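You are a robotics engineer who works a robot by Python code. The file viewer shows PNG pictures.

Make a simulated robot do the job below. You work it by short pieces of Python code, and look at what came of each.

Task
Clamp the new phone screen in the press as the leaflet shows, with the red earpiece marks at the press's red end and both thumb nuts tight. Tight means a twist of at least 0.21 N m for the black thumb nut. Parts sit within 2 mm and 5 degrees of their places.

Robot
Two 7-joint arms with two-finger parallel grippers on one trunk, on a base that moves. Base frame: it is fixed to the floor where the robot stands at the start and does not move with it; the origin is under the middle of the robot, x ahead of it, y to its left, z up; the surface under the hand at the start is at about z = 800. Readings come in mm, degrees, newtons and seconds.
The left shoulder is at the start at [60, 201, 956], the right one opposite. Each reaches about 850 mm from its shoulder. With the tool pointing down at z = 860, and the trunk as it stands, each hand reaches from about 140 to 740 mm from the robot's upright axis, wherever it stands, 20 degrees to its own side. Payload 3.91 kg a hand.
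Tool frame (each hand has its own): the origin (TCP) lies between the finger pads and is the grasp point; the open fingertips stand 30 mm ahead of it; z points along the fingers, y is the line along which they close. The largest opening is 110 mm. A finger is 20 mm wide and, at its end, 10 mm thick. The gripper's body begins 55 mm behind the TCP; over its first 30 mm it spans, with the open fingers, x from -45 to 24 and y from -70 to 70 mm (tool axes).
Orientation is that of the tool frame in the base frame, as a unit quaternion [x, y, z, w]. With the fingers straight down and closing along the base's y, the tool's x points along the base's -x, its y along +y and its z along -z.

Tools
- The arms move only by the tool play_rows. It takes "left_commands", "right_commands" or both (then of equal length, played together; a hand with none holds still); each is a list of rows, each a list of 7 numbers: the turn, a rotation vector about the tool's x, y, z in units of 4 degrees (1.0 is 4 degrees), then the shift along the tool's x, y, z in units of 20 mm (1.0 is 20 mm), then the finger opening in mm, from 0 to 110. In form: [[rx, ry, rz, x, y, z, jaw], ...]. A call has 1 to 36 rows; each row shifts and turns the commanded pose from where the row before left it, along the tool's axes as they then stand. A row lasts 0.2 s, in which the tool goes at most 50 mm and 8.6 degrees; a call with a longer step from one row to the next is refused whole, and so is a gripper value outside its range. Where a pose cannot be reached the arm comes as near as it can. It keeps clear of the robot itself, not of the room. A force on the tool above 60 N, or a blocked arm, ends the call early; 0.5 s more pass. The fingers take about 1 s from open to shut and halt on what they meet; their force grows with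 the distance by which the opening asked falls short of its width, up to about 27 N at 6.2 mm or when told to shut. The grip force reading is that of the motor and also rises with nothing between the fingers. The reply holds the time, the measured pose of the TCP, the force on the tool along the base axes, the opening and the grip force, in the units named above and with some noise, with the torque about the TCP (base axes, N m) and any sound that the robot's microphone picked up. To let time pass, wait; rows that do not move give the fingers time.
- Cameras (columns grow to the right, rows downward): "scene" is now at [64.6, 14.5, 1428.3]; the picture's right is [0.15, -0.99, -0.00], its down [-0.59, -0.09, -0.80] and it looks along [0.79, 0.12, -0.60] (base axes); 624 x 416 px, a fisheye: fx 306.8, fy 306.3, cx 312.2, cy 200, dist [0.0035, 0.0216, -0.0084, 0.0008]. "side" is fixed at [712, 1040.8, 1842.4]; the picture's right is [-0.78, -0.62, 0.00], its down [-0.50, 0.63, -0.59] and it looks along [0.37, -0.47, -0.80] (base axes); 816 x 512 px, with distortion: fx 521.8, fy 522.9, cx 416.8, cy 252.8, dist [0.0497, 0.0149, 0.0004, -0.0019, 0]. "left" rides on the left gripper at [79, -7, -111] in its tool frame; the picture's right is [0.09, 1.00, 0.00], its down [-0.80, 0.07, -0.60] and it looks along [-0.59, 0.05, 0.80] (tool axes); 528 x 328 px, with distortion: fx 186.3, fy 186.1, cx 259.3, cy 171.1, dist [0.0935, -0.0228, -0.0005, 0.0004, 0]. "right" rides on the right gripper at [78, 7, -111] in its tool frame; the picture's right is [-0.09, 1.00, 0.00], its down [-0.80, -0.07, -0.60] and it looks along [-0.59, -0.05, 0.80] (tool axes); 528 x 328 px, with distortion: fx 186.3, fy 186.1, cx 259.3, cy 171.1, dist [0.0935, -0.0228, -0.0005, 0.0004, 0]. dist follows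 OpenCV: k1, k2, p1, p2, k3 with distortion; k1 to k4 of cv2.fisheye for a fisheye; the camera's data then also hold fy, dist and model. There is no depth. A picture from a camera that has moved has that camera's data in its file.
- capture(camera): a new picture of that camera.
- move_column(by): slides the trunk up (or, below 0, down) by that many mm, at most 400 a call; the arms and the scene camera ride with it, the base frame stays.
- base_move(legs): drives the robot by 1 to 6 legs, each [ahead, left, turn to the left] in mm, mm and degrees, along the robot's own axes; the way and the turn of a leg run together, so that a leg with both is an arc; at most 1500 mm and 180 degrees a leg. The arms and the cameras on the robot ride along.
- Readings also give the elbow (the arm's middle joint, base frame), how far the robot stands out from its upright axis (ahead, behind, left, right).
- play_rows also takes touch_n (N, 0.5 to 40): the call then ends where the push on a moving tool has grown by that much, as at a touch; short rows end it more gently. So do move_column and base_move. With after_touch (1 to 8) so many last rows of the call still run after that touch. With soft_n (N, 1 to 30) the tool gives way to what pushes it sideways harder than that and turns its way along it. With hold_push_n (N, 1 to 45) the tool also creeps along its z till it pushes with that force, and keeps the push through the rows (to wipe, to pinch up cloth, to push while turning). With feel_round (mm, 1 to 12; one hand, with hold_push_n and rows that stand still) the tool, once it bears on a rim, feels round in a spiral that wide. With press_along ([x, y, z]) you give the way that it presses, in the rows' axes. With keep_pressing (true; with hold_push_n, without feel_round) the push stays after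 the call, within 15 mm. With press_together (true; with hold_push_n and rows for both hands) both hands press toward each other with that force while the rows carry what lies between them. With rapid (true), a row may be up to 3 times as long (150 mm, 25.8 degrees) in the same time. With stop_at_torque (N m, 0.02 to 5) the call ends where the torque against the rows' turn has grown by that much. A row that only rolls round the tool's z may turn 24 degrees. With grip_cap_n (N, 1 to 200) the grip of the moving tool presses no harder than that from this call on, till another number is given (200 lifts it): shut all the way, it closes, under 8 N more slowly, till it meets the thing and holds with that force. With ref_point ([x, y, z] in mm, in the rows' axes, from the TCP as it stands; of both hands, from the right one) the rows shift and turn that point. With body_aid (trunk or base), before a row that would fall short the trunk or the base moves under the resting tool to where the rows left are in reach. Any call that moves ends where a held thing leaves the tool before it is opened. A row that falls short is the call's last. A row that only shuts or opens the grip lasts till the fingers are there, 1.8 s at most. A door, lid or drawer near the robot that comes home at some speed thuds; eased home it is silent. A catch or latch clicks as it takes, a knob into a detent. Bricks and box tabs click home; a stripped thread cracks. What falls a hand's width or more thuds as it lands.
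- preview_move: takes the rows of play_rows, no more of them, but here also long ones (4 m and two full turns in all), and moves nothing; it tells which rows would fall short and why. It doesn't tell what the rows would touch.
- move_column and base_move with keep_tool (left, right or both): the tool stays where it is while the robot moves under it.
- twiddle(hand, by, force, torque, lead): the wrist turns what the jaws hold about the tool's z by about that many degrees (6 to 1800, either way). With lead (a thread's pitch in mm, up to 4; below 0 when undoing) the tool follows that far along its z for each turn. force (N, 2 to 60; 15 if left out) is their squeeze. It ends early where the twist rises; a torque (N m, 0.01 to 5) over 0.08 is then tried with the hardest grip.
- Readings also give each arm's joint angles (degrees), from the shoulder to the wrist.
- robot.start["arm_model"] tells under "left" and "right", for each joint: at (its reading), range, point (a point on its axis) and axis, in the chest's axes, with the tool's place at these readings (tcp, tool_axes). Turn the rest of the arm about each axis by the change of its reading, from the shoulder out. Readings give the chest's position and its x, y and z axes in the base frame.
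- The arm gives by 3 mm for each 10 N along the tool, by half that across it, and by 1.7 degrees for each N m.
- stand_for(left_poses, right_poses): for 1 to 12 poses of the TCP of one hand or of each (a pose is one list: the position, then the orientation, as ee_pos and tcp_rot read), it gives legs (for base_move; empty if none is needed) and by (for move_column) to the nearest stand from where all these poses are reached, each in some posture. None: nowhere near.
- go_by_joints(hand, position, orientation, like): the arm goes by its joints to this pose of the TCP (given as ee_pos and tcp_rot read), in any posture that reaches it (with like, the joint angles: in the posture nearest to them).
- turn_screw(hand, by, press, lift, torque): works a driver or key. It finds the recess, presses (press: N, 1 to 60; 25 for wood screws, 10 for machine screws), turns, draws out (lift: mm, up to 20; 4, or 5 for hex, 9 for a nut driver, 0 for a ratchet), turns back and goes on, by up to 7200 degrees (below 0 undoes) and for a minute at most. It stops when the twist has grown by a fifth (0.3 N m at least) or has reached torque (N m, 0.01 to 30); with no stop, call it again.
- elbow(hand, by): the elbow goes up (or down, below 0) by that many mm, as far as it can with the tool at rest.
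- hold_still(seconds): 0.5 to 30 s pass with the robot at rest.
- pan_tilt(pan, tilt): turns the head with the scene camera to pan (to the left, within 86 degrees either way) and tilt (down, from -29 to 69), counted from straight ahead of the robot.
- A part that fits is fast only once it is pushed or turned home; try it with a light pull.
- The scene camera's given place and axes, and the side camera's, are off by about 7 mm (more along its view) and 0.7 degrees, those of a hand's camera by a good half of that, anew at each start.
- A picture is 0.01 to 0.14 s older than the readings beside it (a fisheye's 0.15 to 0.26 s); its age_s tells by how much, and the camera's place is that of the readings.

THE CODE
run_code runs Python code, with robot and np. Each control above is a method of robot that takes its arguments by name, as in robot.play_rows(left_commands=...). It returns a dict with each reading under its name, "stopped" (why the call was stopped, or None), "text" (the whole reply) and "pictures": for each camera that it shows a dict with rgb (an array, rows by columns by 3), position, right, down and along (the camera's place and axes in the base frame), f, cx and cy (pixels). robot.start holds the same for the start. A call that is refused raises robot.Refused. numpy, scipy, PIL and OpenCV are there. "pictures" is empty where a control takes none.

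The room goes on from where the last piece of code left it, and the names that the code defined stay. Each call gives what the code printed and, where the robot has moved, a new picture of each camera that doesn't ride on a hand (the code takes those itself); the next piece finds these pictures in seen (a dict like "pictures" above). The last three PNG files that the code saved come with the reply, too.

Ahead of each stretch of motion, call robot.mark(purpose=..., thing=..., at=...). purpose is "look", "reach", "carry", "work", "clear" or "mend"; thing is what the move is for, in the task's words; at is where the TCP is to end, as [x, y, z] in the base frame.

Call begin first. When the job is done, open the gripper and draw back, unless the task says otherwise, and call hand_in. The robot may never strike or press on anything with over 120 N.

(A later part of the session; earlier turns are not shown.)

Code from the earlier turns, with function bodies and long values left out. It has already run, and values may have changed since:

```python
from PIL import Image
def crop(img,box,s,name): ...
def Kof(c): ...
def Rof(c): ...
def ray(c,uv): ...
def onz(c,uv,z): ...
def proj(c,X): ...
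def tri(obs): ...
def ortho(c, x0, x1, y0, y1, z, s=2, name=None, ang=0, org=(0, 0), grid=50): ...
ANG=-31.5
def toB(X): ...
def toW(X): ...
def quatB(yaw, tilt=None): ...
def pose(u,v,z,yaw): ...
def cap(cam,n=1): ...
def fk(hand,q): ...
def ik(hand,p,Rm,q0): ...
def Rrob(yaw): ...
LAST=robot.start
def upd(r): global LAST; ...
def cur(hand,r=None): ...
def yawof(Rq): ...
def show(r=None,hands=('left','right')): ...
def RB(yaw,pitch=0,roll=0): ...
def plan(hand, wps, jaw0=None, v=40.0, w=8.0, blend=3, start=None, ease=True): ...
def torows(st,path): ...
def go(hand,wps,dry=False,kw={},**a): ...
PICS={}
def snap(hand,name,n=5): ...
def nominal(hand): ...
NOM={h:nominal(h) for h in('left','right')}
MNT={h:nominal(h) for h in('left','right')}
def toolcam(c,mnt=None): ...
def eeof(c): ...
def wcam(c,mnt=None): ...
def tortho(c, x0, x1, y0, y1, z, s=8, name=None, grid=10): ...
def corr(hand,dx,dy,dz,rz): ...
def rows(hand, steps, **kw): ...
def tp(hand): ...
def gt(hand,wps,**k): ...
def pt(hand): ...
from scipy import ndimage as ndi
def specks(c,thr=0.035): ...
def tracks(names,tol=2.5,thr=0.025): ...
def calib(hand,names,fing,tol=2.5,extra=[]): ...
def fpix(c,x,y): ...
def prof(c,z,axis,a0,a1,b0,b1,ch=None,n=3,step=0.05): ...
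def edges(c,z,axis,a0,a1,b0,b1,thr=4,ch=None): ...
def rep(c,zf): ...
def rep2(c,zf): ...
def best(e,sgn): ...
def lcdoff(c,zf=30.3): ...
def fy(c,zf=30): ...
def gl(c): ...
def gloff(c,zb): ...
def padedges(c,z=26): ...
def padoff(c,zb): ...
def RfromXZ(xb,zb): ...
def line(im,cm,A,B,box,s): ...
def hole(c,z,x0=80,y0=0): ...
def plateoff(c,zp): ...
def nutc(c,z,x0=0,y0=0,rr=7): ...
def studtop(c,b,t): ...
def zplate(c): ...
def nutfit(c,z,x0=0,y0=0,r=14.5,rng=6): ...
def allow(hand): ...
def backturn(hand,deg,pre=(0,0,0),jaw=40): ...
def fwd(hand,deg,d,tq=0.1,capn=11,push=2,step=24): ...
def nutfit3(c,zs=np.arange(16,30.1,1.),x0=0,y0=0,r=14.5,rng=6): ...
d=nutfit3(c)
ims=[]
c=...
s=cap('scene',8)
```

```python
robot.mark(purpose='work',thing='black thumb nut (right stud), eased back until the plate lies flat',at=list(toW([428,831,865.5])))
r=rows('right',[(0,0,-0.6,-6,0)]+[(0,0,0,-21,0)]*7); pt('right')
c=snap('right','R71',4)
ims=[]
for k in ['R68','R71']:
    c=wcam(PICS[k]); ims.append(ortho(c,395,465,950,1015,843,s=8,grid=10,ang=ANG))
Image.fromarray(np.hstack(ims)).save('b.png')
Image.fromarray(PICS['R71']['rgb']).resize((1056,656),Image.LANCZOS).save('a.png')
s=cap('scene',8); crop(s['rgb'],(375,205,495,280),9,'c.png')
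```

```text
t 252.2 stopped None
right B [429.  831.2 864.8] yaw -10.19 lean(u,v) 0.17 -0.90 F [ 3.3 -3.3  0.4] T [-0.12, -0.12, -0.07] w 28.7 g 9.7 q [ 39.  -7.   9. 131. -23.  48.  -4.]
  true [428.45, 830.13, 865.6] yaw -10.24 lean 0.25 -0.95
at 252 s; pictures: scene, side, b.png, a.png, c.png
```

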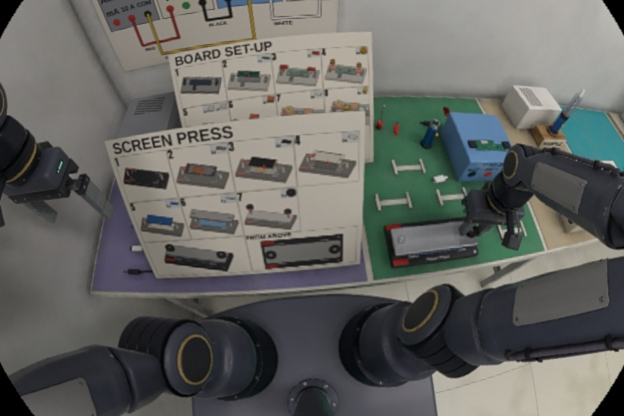

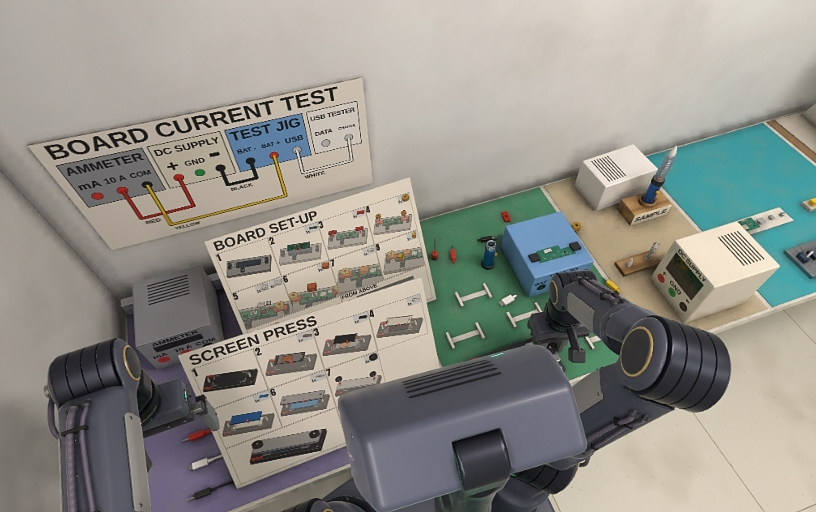

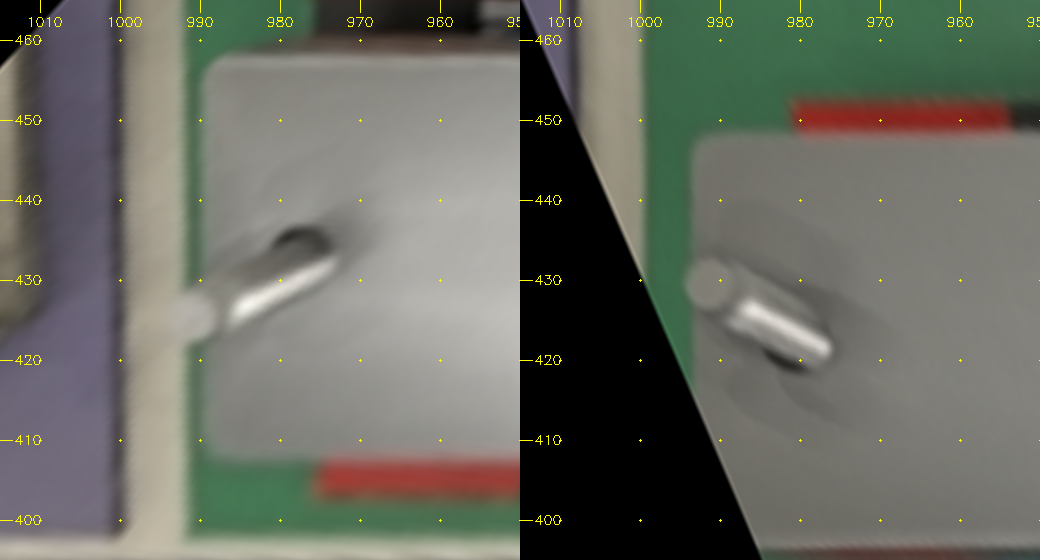

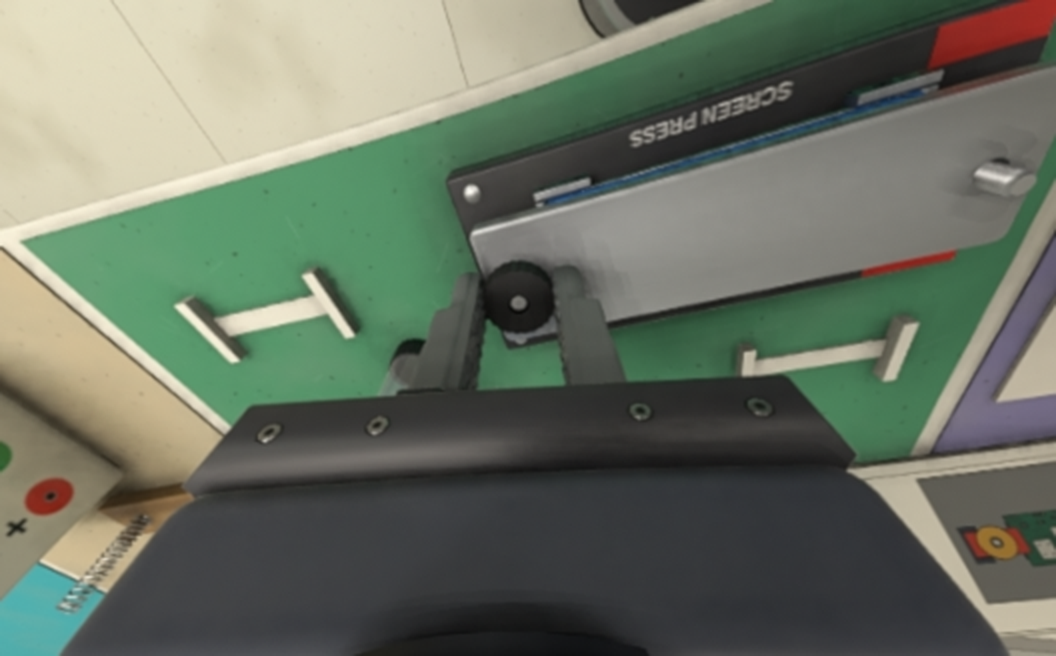

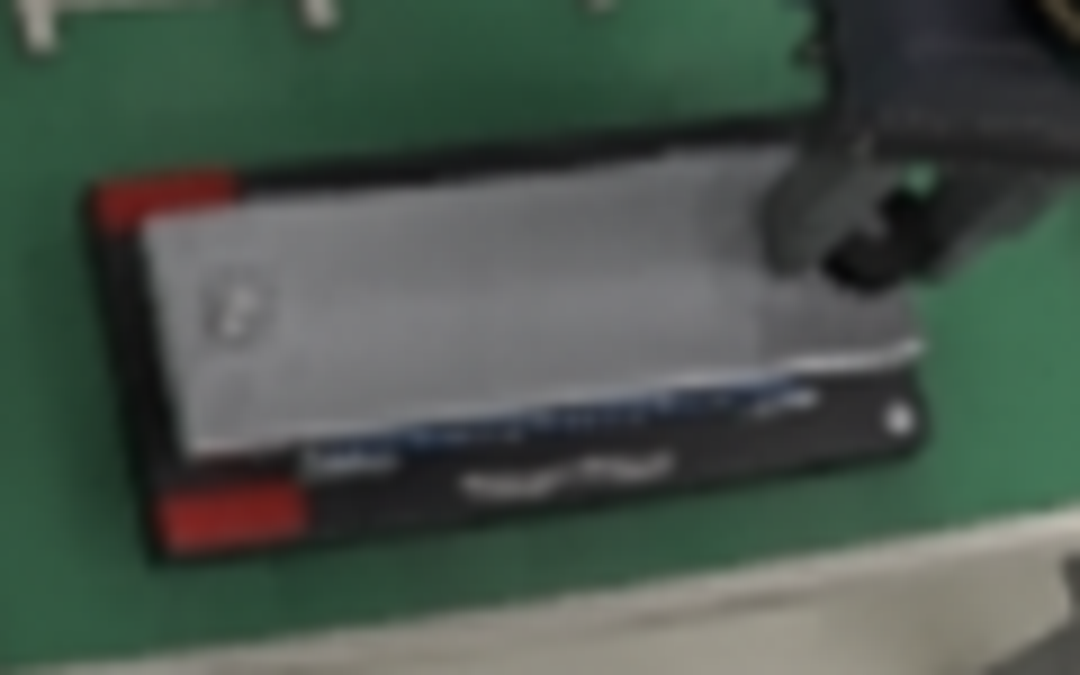

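```python
r=rows('right',[(0,0,0,-17,0)]*2)
c=snap('right','R72',4)
robot.mark(purpose='clear',thing='black thumb nut (right stud)',at=list(toW([420,700,975])))
rows('right',[(0,0,0,0,44)])
gt('right',[([428,830,935],RB(25),44,25),([420,700,975],RB(10),44)])
c=snap('right','R73',6)
Image.fromarray(c['rgb']).resize((1056,656),Image.LANCZOS).save('a.png')
ims=[]
for k in ['R68','R71','R72']:
    c=wcam(PICS[k]); ims.append(ortho(c,395,465,960,1010,843,s=8,grid=10,ang=ANG))
Image.fromarray(np.hstack(ims)).save('b.png')
Image.fromarray(PICS['L3']['rgb']).resize((1056,656),Image.LANCZOS).save('c.png')
```

```text
t 252.9 stopped None
right B [429.  831.4 864.9] yaw 23.24 lean(u,v) 0.17 -0.82 F [ 1.6 -1.3 -0.2] T [-0.04, -0.11, -0.07] w 28.6 g 10.0 q [ 35.  -7.   6. 130. -24.  48. -37.]
t 253.7 stopped None
right B [427.6 832.3 865.8] yaw 23.24 lean(u,v) 0.06 -0.87 F [-0.3 -0.8  0. ] T [-0.02, -0.01, 0.03] w 44.0 g 0.0 q [ 35.  -7.   6. 131. -24.  48. -38.]
t 256.2 stopped None
right B [418.6 701.4 972.4] yaw 10.30 lean(u,v) -0.19 0.17 F [-0.3 -0.2 -0.6] T [-0.04, 0.03, 0.01] w 44.0 g 0.0 q [ 44.  -7.  -2. 102. -15.  71. -53.]
  true [419.56, 699.67, 973.22] yaw 10.35 lean -0.16 0.29
at 256 s; pictures: scene, side, a.png, b.png, c.png
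```

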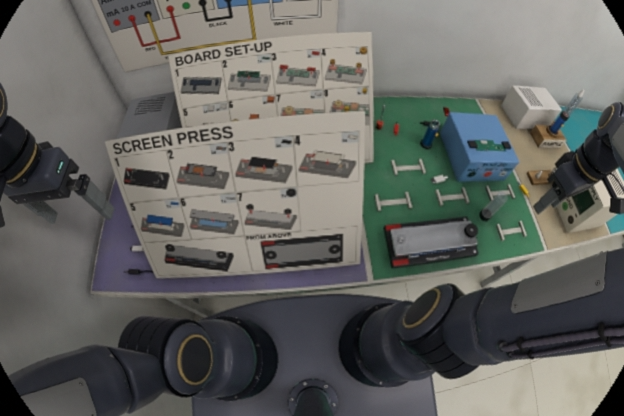

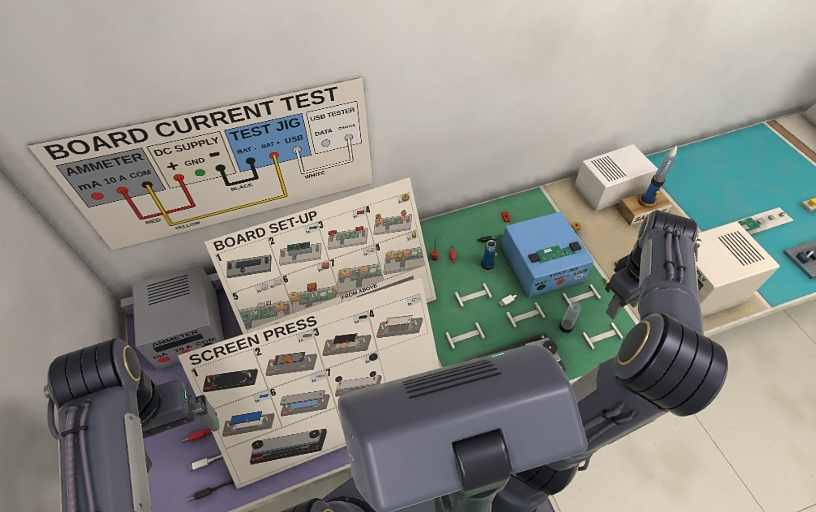

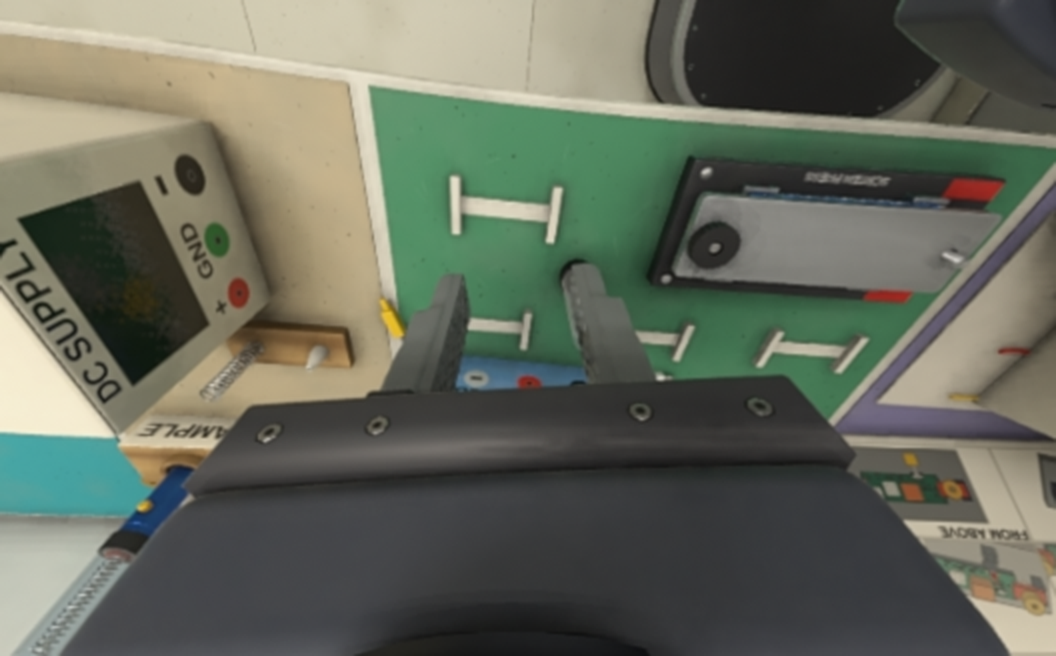

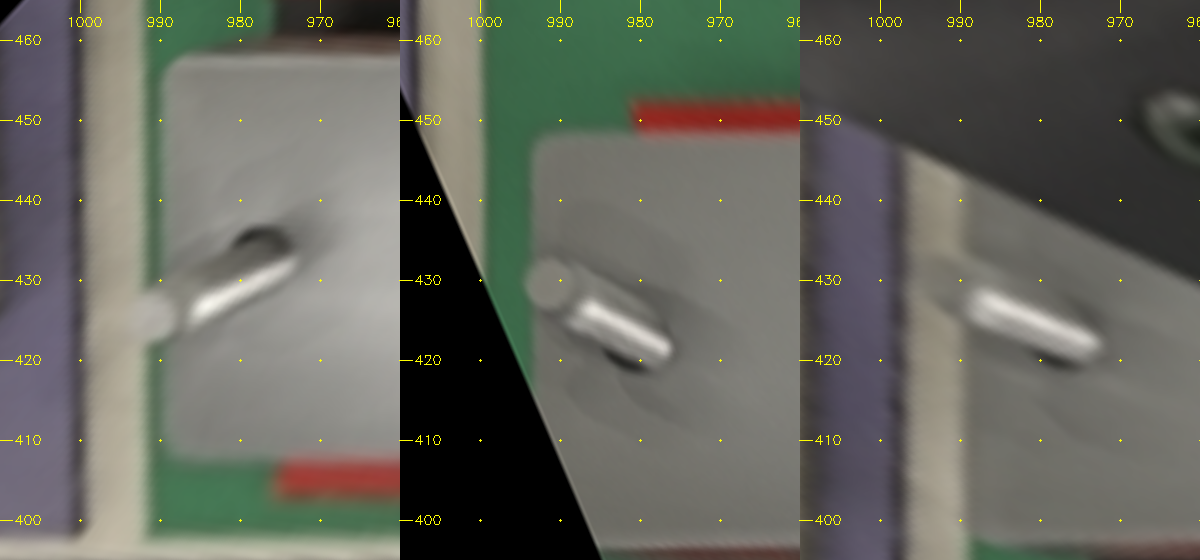

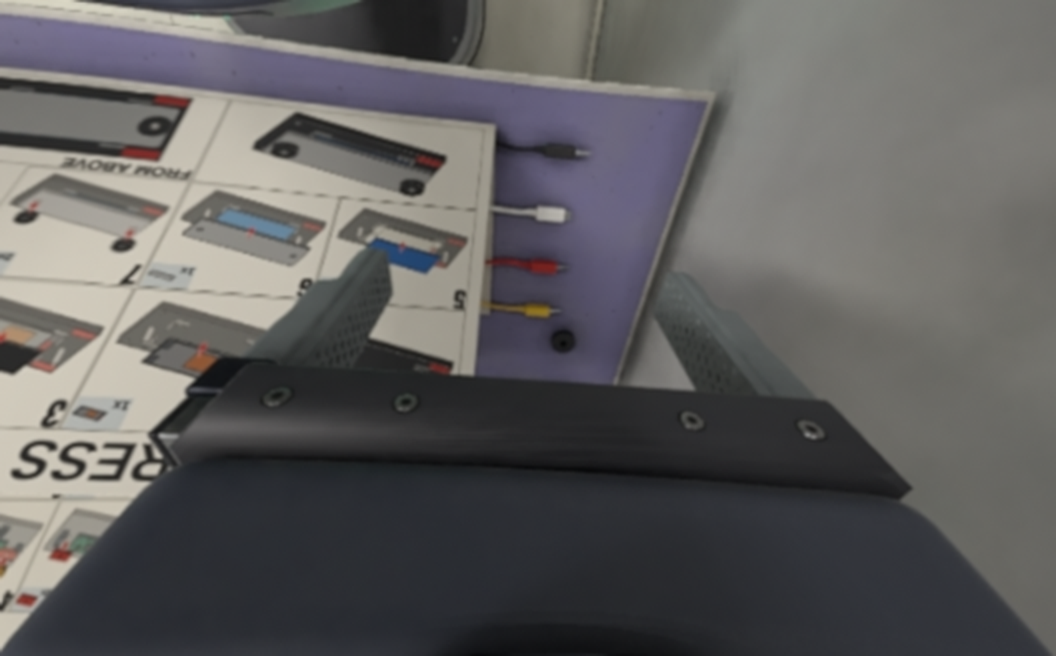

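```python
c=snap('left','L4',8)
print(NOM['left'],MNT['left'][0],MNT['right'][0],NOM['right'][0],c['w'])
a=tortho(c,-25,25,-80,80,30,s=7,grid=5)
b=tortho(PICS['R73'],-25,25,-80,80,30,s=7,grid=5)
Image.fromarray(np.vstack([a,b])).save('a.png')
a=tortho(c,-25,45,-80,80,-55,s=7,grid=10)
b=tortho(PICS['R73'],-25,45,-80,80,-55,s=7,grid=10)
Image.fromarray(np.clip(np.vstack([a,b])*1.8,0,255).astype(np.uint8)).save('b.png')
ortho(wcam(c),520,680,1480,1690,811,s=5,grid=20,ang=ANG,name='c.png')
```

```text
(array([  78.6,   -7. , -111. ]), Rotation.from_matrix(array([[ 0.1, -0.8, -0.6],
                            [ 1. ,  0.1,  0.1],
                            [ 0. , -0.6,  0.8]]))) [  78.6   -7.  -111. ] [  76.1    6.1 -111. ] [  78.6    7.  -111. ] 110.2
at 256 s; pictures: a.png, b.png, c.png
```

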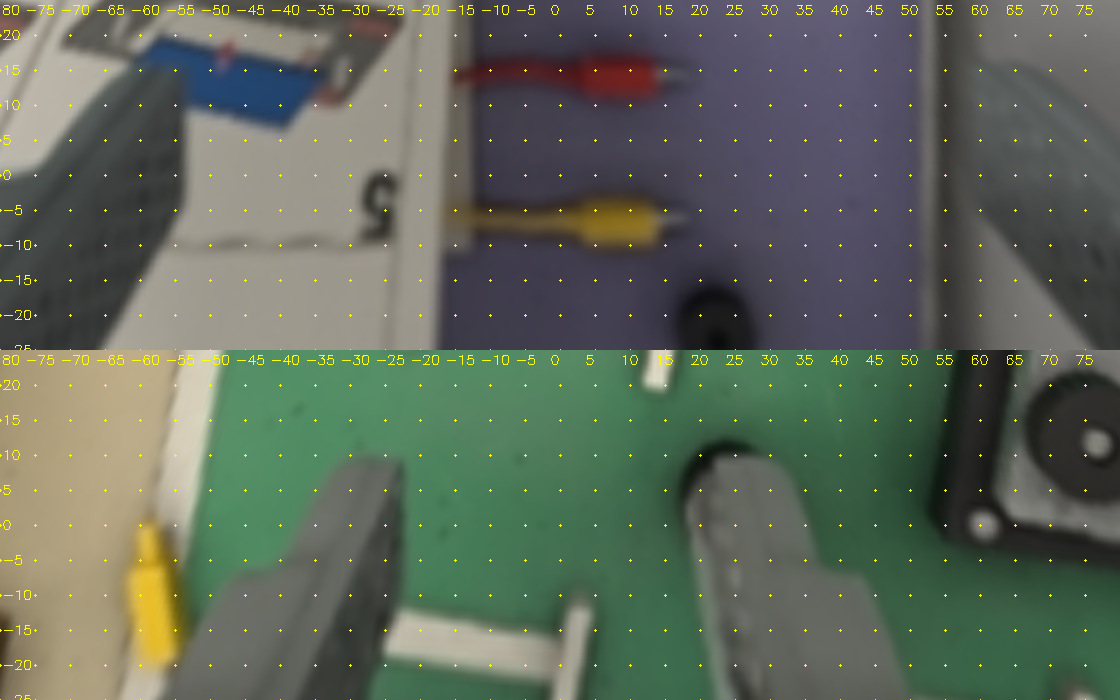

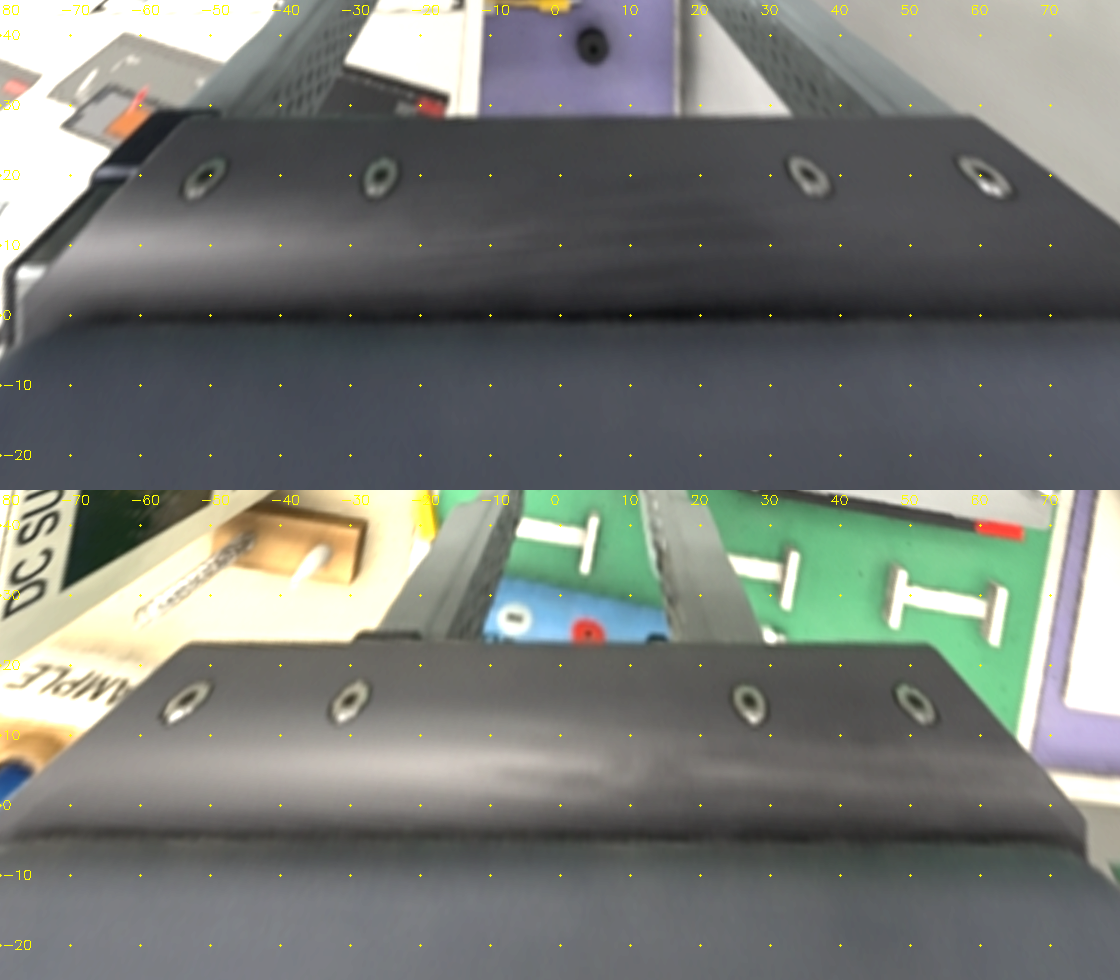

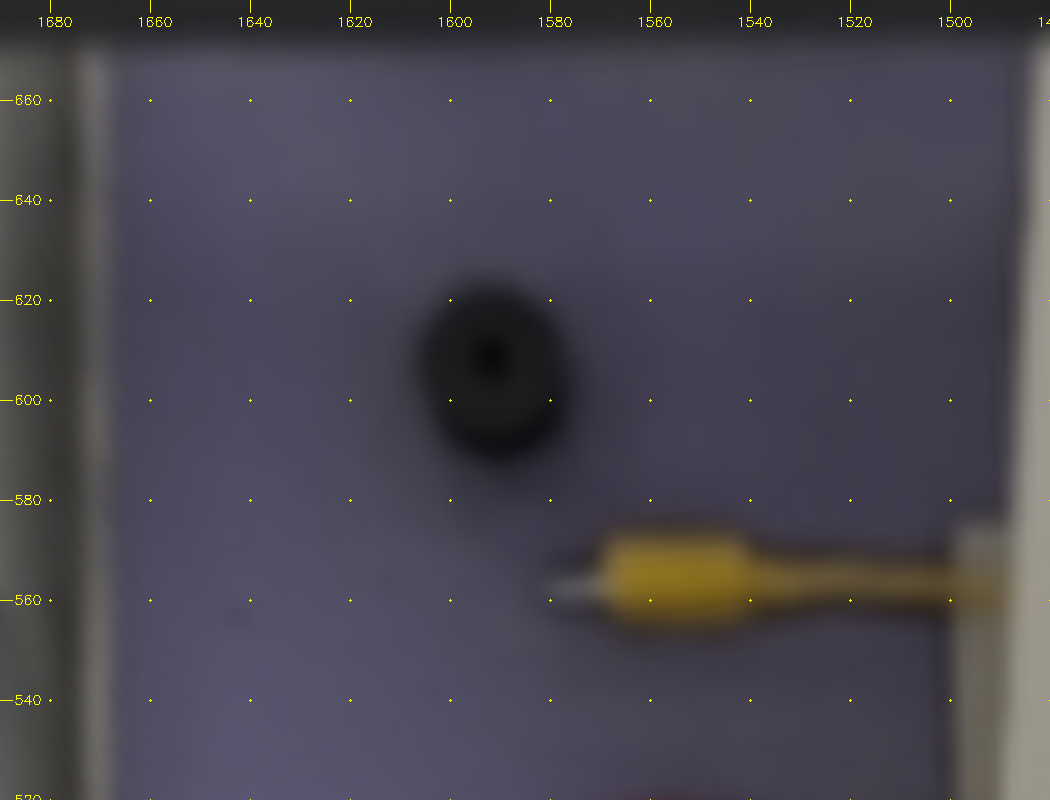

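```python
corr('left',-6.9,-2.35,2.4,0.1)
c=PICS['L4']
a=tortho(c,-25,25,-80,80,30,s=7,grid=5); Image.fromarray(a).save('c.png')
wps=[([470,1585,1040],RB(0),70),([600,1589,955],RB(0),48),([614,1589,880],RB(0),46,25)]
st,path=gt('left',wps,dry=True)
robot.mark(purpose='reach',thing='second black thumb nut',at=list(toW([614,1589,834])))
gt('left',wps)
print('elbow',toB(LAST['left_elbow']))
c=snap('left','L5',6)
Image.fromarray(c['rgb']).resize((1056,656),Image.LANCZOS).save('a.png')
p,_=eeof(c); zt=p[2]-811
tortho(c,-35,35,-40,40,zt,s=10,name='b.png'); print(zt,nutfit(c,zt),nutc(c,zt))
```

```text
13 rows every row is in reach
t 259.4 stopped None
left B [ 614.7 1588.5  879.2] yaw 0.07 lean(u,v) -0.14 0.08 F [ 0.4 -0.5  0.6] T [-0.02, 0.0, 0.03] w 46.4 g 0.1 q [  5.  22. -19.  92. -13.  59. -17.]
  true [613.89, 1587.33, 879.24] yaw -0.05 lean -0.13 0.18
elbow [ 357.9 1509.8 1246.7]
68.24100528781753 [2.1 0.4] [2.7 0.6 7.5]
at 259 s; pictures: scene, side, c.png, a.png, b.png
```

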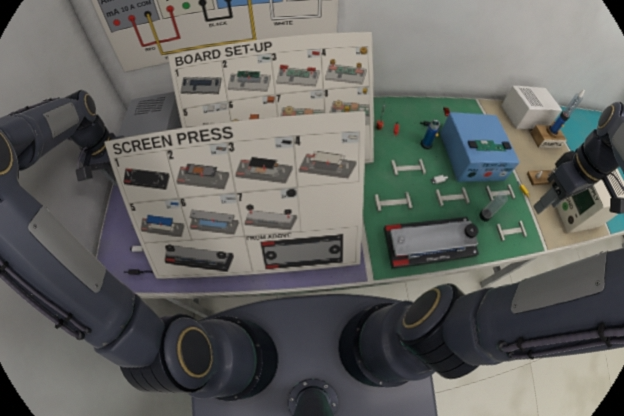

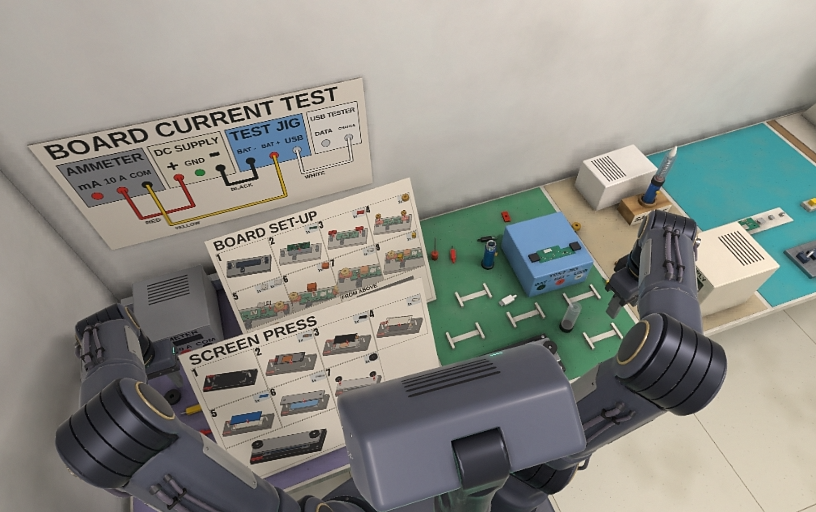

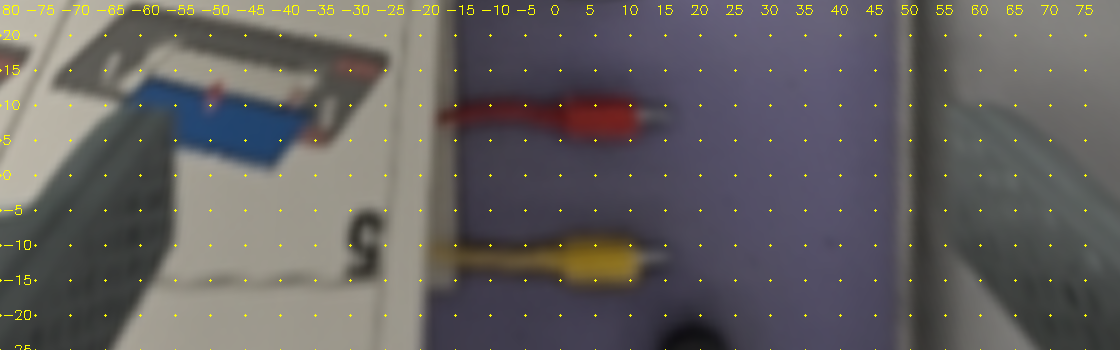

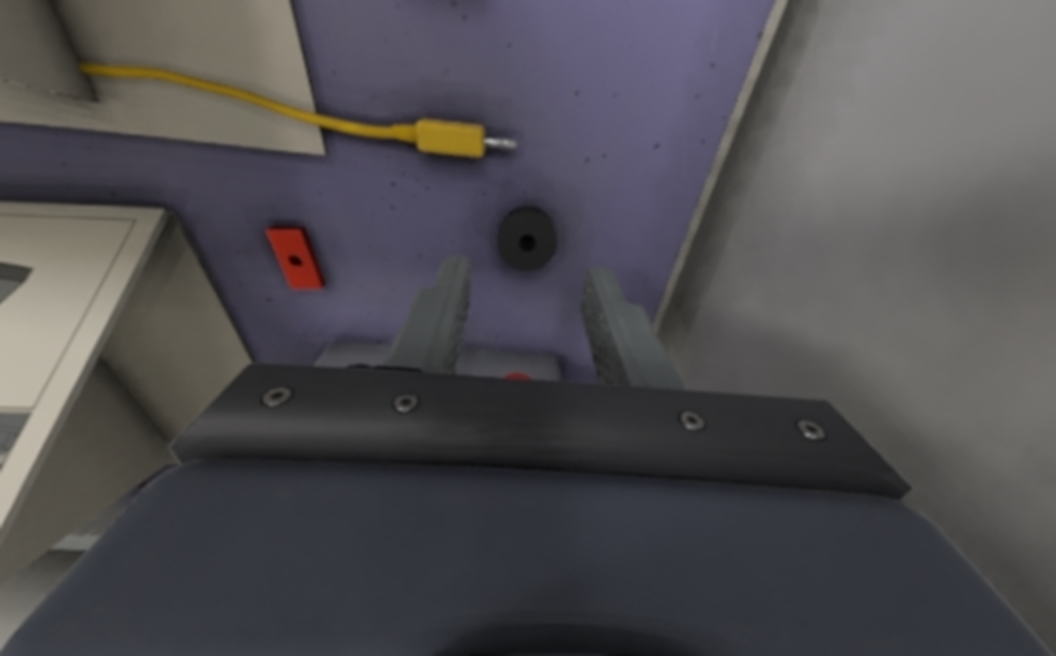

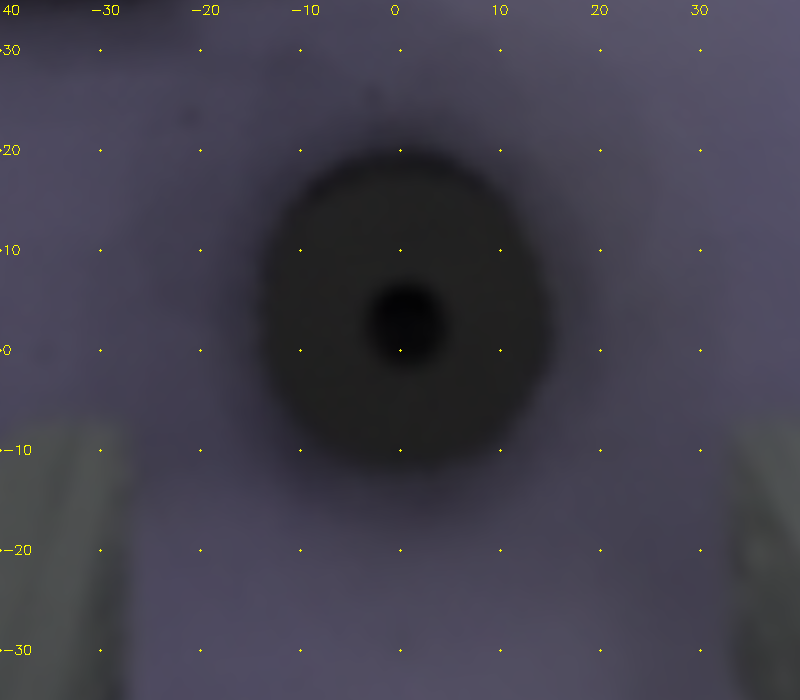

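```python
p,q=tp('left'); t=toB(p+q.apply([2.4,0.5,68]))
print(t)
gt('left',[([t[0],t[1],850],RB(0),44,20),([t[0],t[1],835],RB(0),42,9)],blend=2,kw=dict(touch_n=8))
c=snap('left','L6',6); d=nutfit3(c); print(d,nutc(c,24),nutfit(c,24)); print('elbow',toB(LAST['left_elbow']))
tortho(c,-30,30,-35,35,24,s=10,name='b.png')
Image.fromarray(c['rgb']).resize((1056,656),Image.LANCZOS).save('a.png')
```

```text
[ 611.3 1588.   811.2]
t 261.9 stopped None
left B [ 610.9 1591.8  835.7] yaw 0.07 lean(u,v) 0.00 0.00 F [ 0.4  0.6 -0.2] T [-0.02, 0.0, 0.02] w 42.3 g 0.0 q [  8.  26. -19.  95. -13.  52. -18.]
  true [612.07, 1590.34, 835.37] yaw -0.01 lean 0.04 0.09
[ 1.  -0.8 23. ] [ 0.7 -0.8  7.8] [ 0.3 -0.8]
elbow [ 376.4 1516.2 1232.7]
at 262 s; pictures: scene, side, b.png, a.png
```

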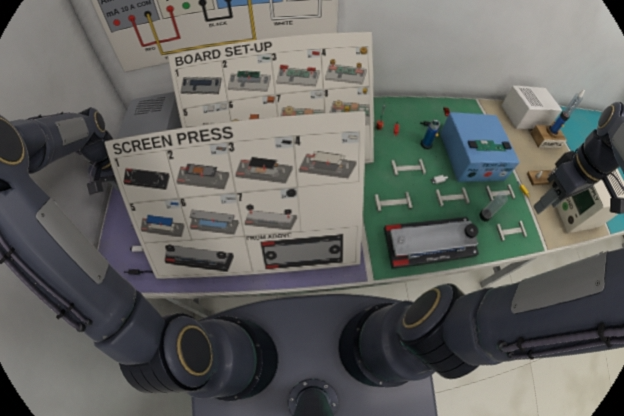

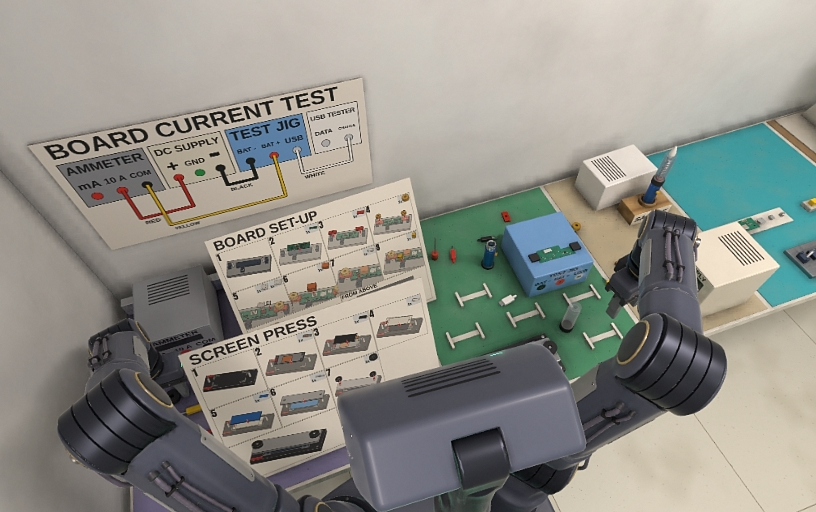

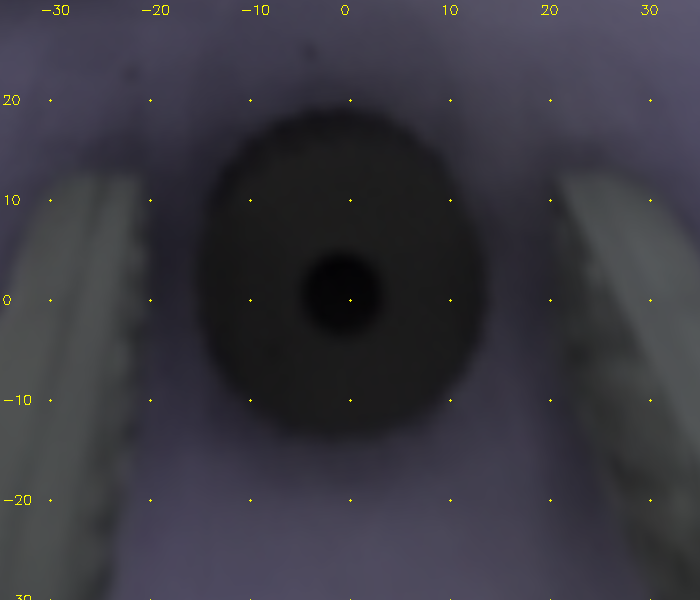

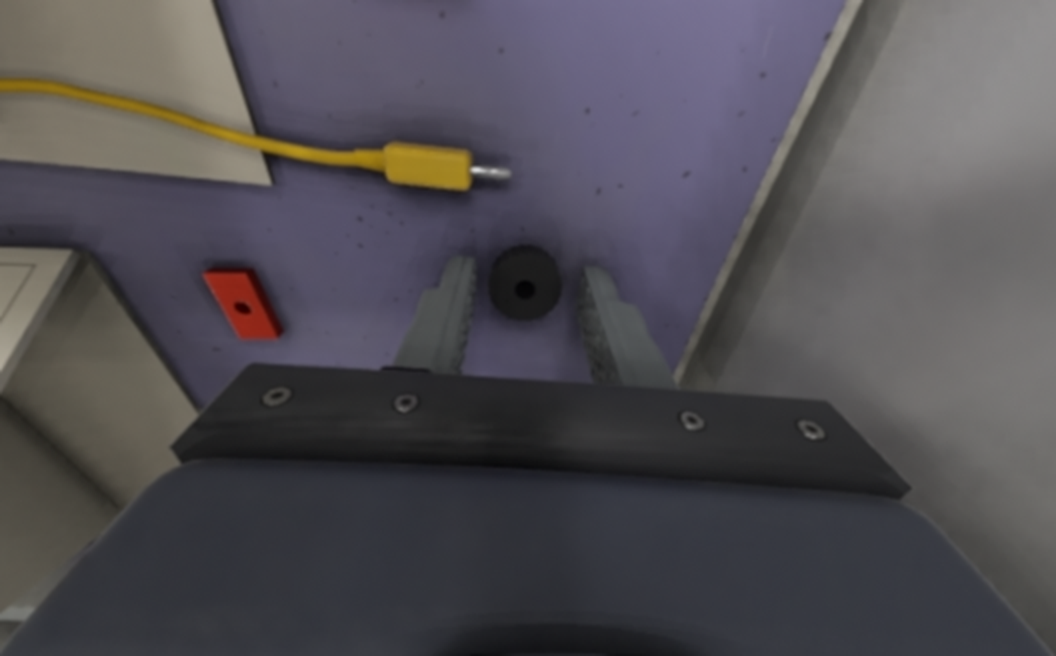

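```python
rows('left',[(0.6,-0.6,1.2,0,36),(0,0,0,0,0)],grip_cap_n=16)
c=snap('left','L7',6); print(nutfit3(c),nutc(c,23),nutfit(c,23)); pt('left')
tortho(c,-30,30,-35,35,23,s=10,name='b.png')
wps=[([612,1590,900],RB(0),0,22),([470,1590,985],RB(0),0),([420,1540,995],RB(0),0),([415,1090,985],RB(30),0),([428.5,992,950],RB(55),0),([428.5,992,895],RB(60),0,20)]
st,path=gt('left',wps,dry=True)
print(robot.preview_move(left_commands=torows(st,path))['text'])
# wrist range at the stud
for dz in (20,40,60,80,100):
    rr=torows(st,path[::2]+[path[-1]])+[[0,0,-dz/4,0,0,1.4,0]]
    print(dz,robot.preview_move(left_commands=rr)['text'][:300])
```

```text
t 263.2 stopped None
left B [ 611.2 1590.4  834.4] yaw 0.06 lean(u,v) 0.30 0.20 F [-1.   0.9 -0.2] T [0.01, 0.01, 0.02] w 29.1 g 15.2 q [  8.  26. -19.  96. -12.  52. -18.]
[ 4.4 -0.2 16. ] [-0.1  0.4  7.7] [-0.3  0.1]
  true [610.28, 1590.26, 834.4] yaw 0.02 lean 0.14 0.04
30 rows every row is in reach
every row is in reach
20 every row is in reach
40 every row is in reach
60 every row is in reach
80 left hand would fall short: row 17 (row 17: the arm would meet the robot's body; short by 5.0 mm and 14.0 degrees; another posture of the arm reaches the last pose; with body_aid the robot looks for a place from which the rows are in reach)
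100 left hand would fall short: row 17 (row 17: the arm would meet the robot's body; short by 9.0 mm and 34.0 degrees; another posture of the arm reaches the last pose; with body_aid the robot looks for a place from which the rows are in reach)
at 263 s; pictures: scene, side, b.png
```

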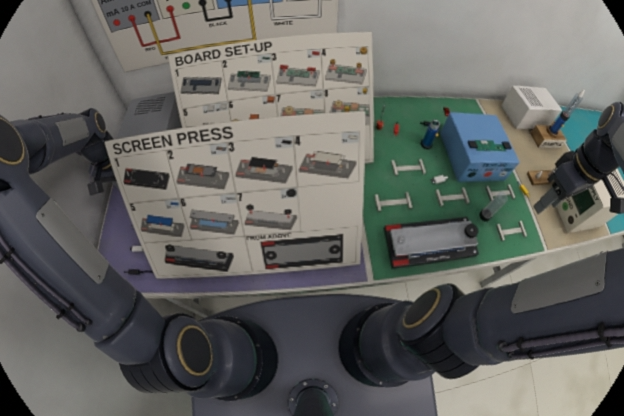

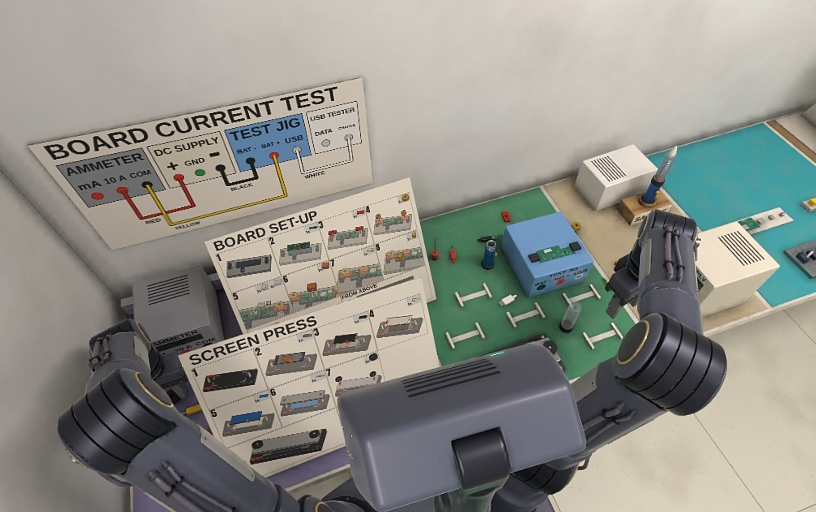

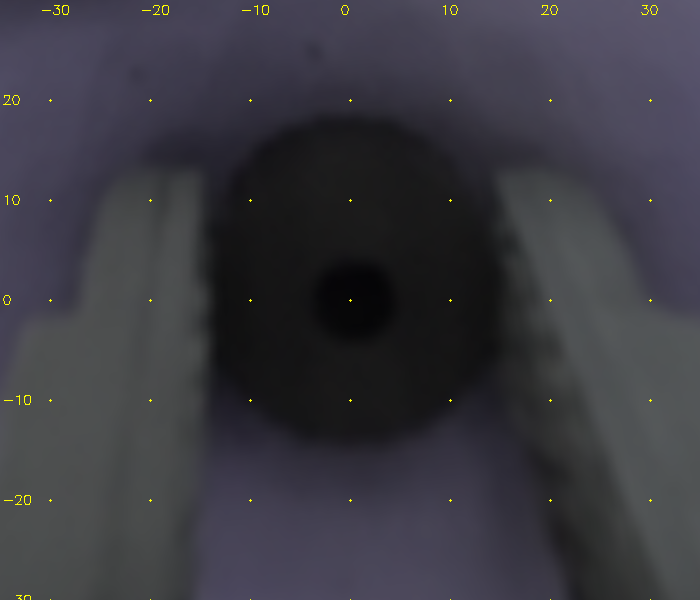

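```python
robot.mark(purpose='carry',thing='second black thumb nut',at=list(toW([428.5,992,878])))
wps=[([611,1590,900],RB(0),0,22),([470,1590,985],RB(0),0),([415,1540,995],RB(0),0),([410,1100,990],RB(45),0),([416,1000,965],RB(68),0),([428,992,930],RB(78),0,25),([428,992,897],RB(80),0,16)]
st,path=gt('left',wps,dry=True)
gt('left',wps)
print('elbow',toB(LAST['left_elbow'])); allow('left')
c=snap('left','L8',6); print(nutc(c,23),nutfit(c,23))
Image.fromarray(c['rgb']).resize((1056,656),Image.LANCZOS).save('a.png')
p,_=eeof(c); zt=p[2]-843.5
tortho(c,-35,45,-45,45,zt,s=9,name='b.png'); print(zt)
c2=snap('right','R74',6); crop(c2['rgb'],(400,40,528,170),7,'c.png')
```

```text
30 rows every row is in reach
t 270.1 stopped None
left B [430.8 992.5 898.5] yaw 80.07 lean(u,v) -0.26 -0.38 F [-0.4 -0.1 -1.3] T [0.01, 0.01, 0.05] w 29.1 g 15.9 q [-52.  49.  20.  88. -25.  66. 162.]
  true [430.16, 991.19, 900.09] yaw 80.04 lean -0.22 -0.36
elbow [ 389.4 1278.4 1229.6]
["left joints allow a turn about the tool's z of: [360.0, -40.0]"]
[-0.5  0.8  7. ] [-0.2  0.3]
56.588878455824215
at 270 s; pictures: scene, side, a.png, b.png, c.png
```

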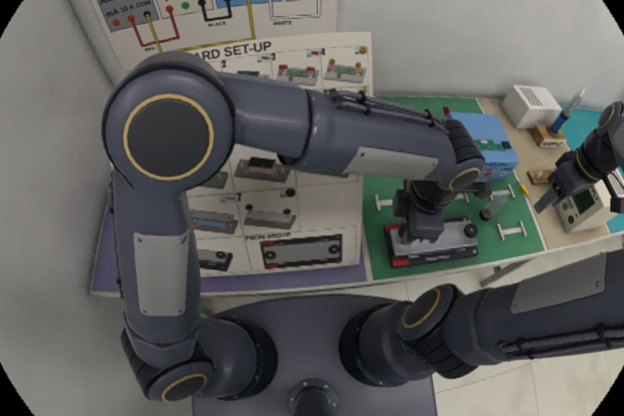

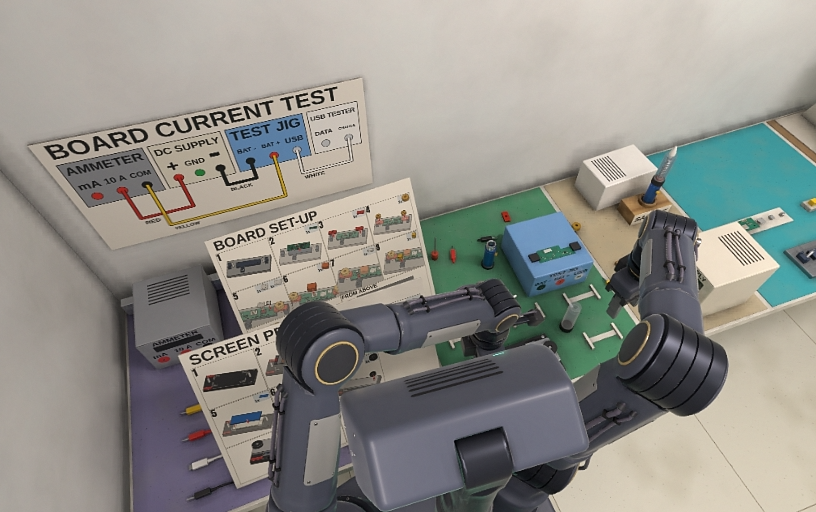

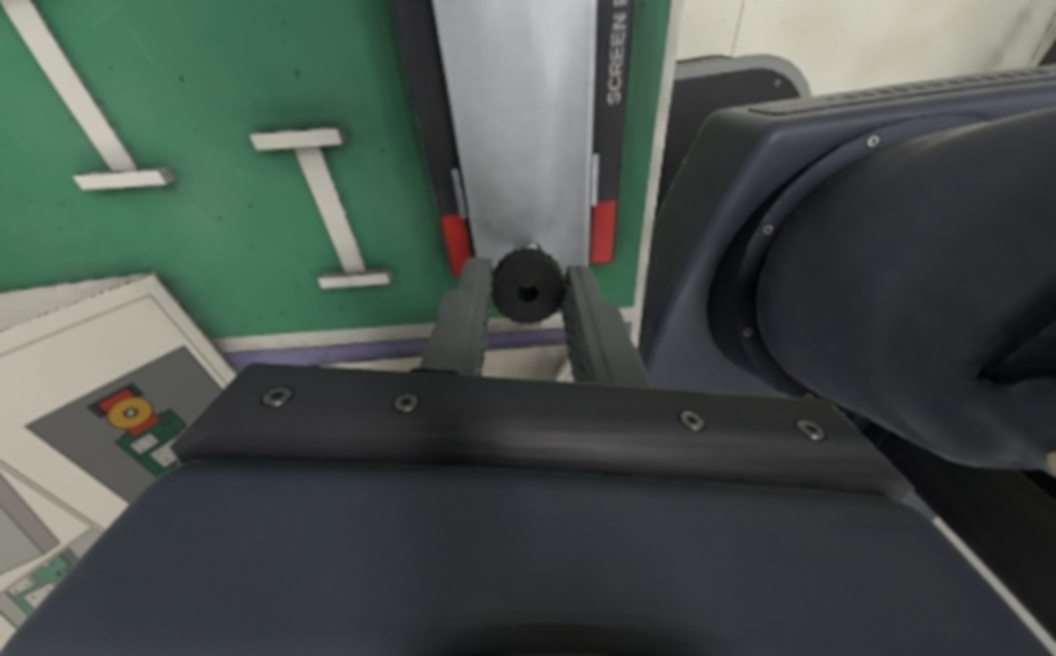

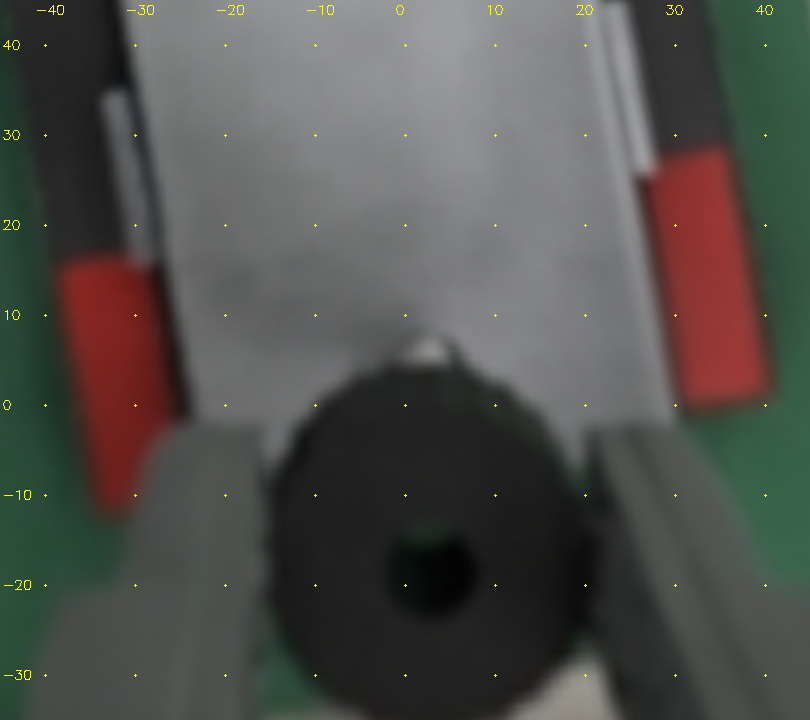

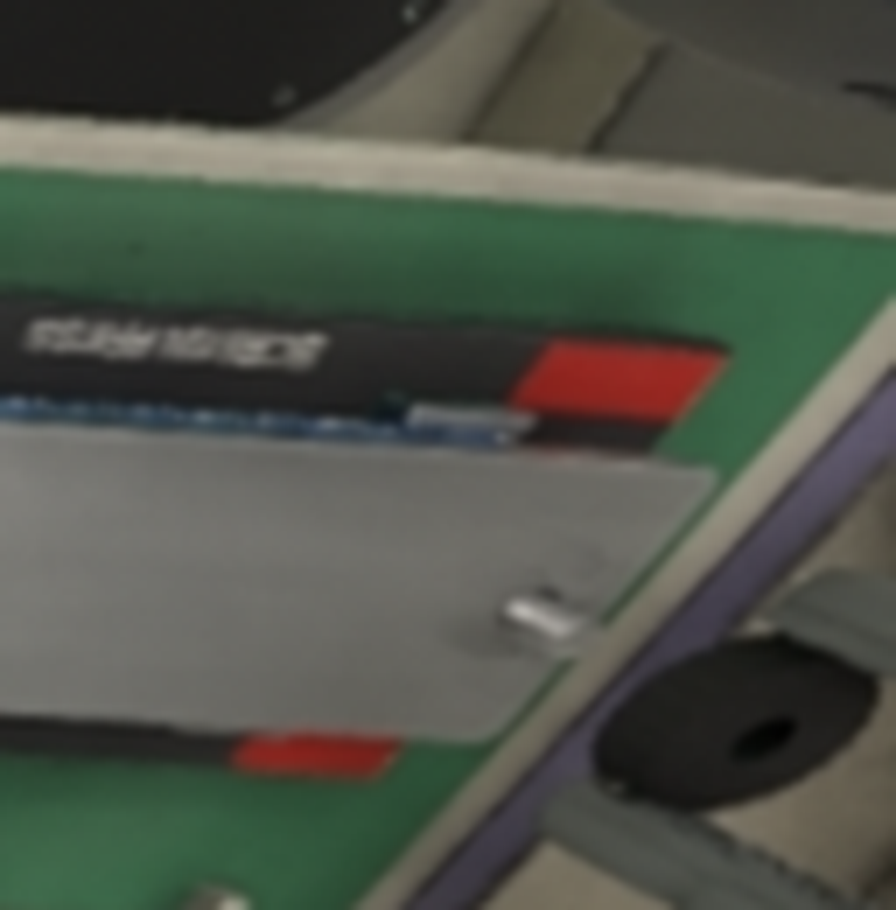

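```python
c=snap('left','L8',10); p,q=eeof(c); print(toB(p))
a=tortho(c,-25,35,-50,50,p[2]-817,s=10,grid=5)
Image.fromarray(a).save('a.png')
a=tortho(c,-12,18,-35,40,p[2]-831,s=14,grid=5)
Image.fromarray(a).save('b.png')
w=wcam(c); w2=wcam(PICS['R71']); w3=wcam(PICS['R68'])
Image.fromarray(np.hstack([ortho(x,378,480,955,1015,817,s=6,grid=10,ang=ANG) for x in (w,w2,w3)])).save('c.png')
```

```text
[430.2 991.2 900.1]
at 270 s; pictures: a.png, b.png, c.png
```

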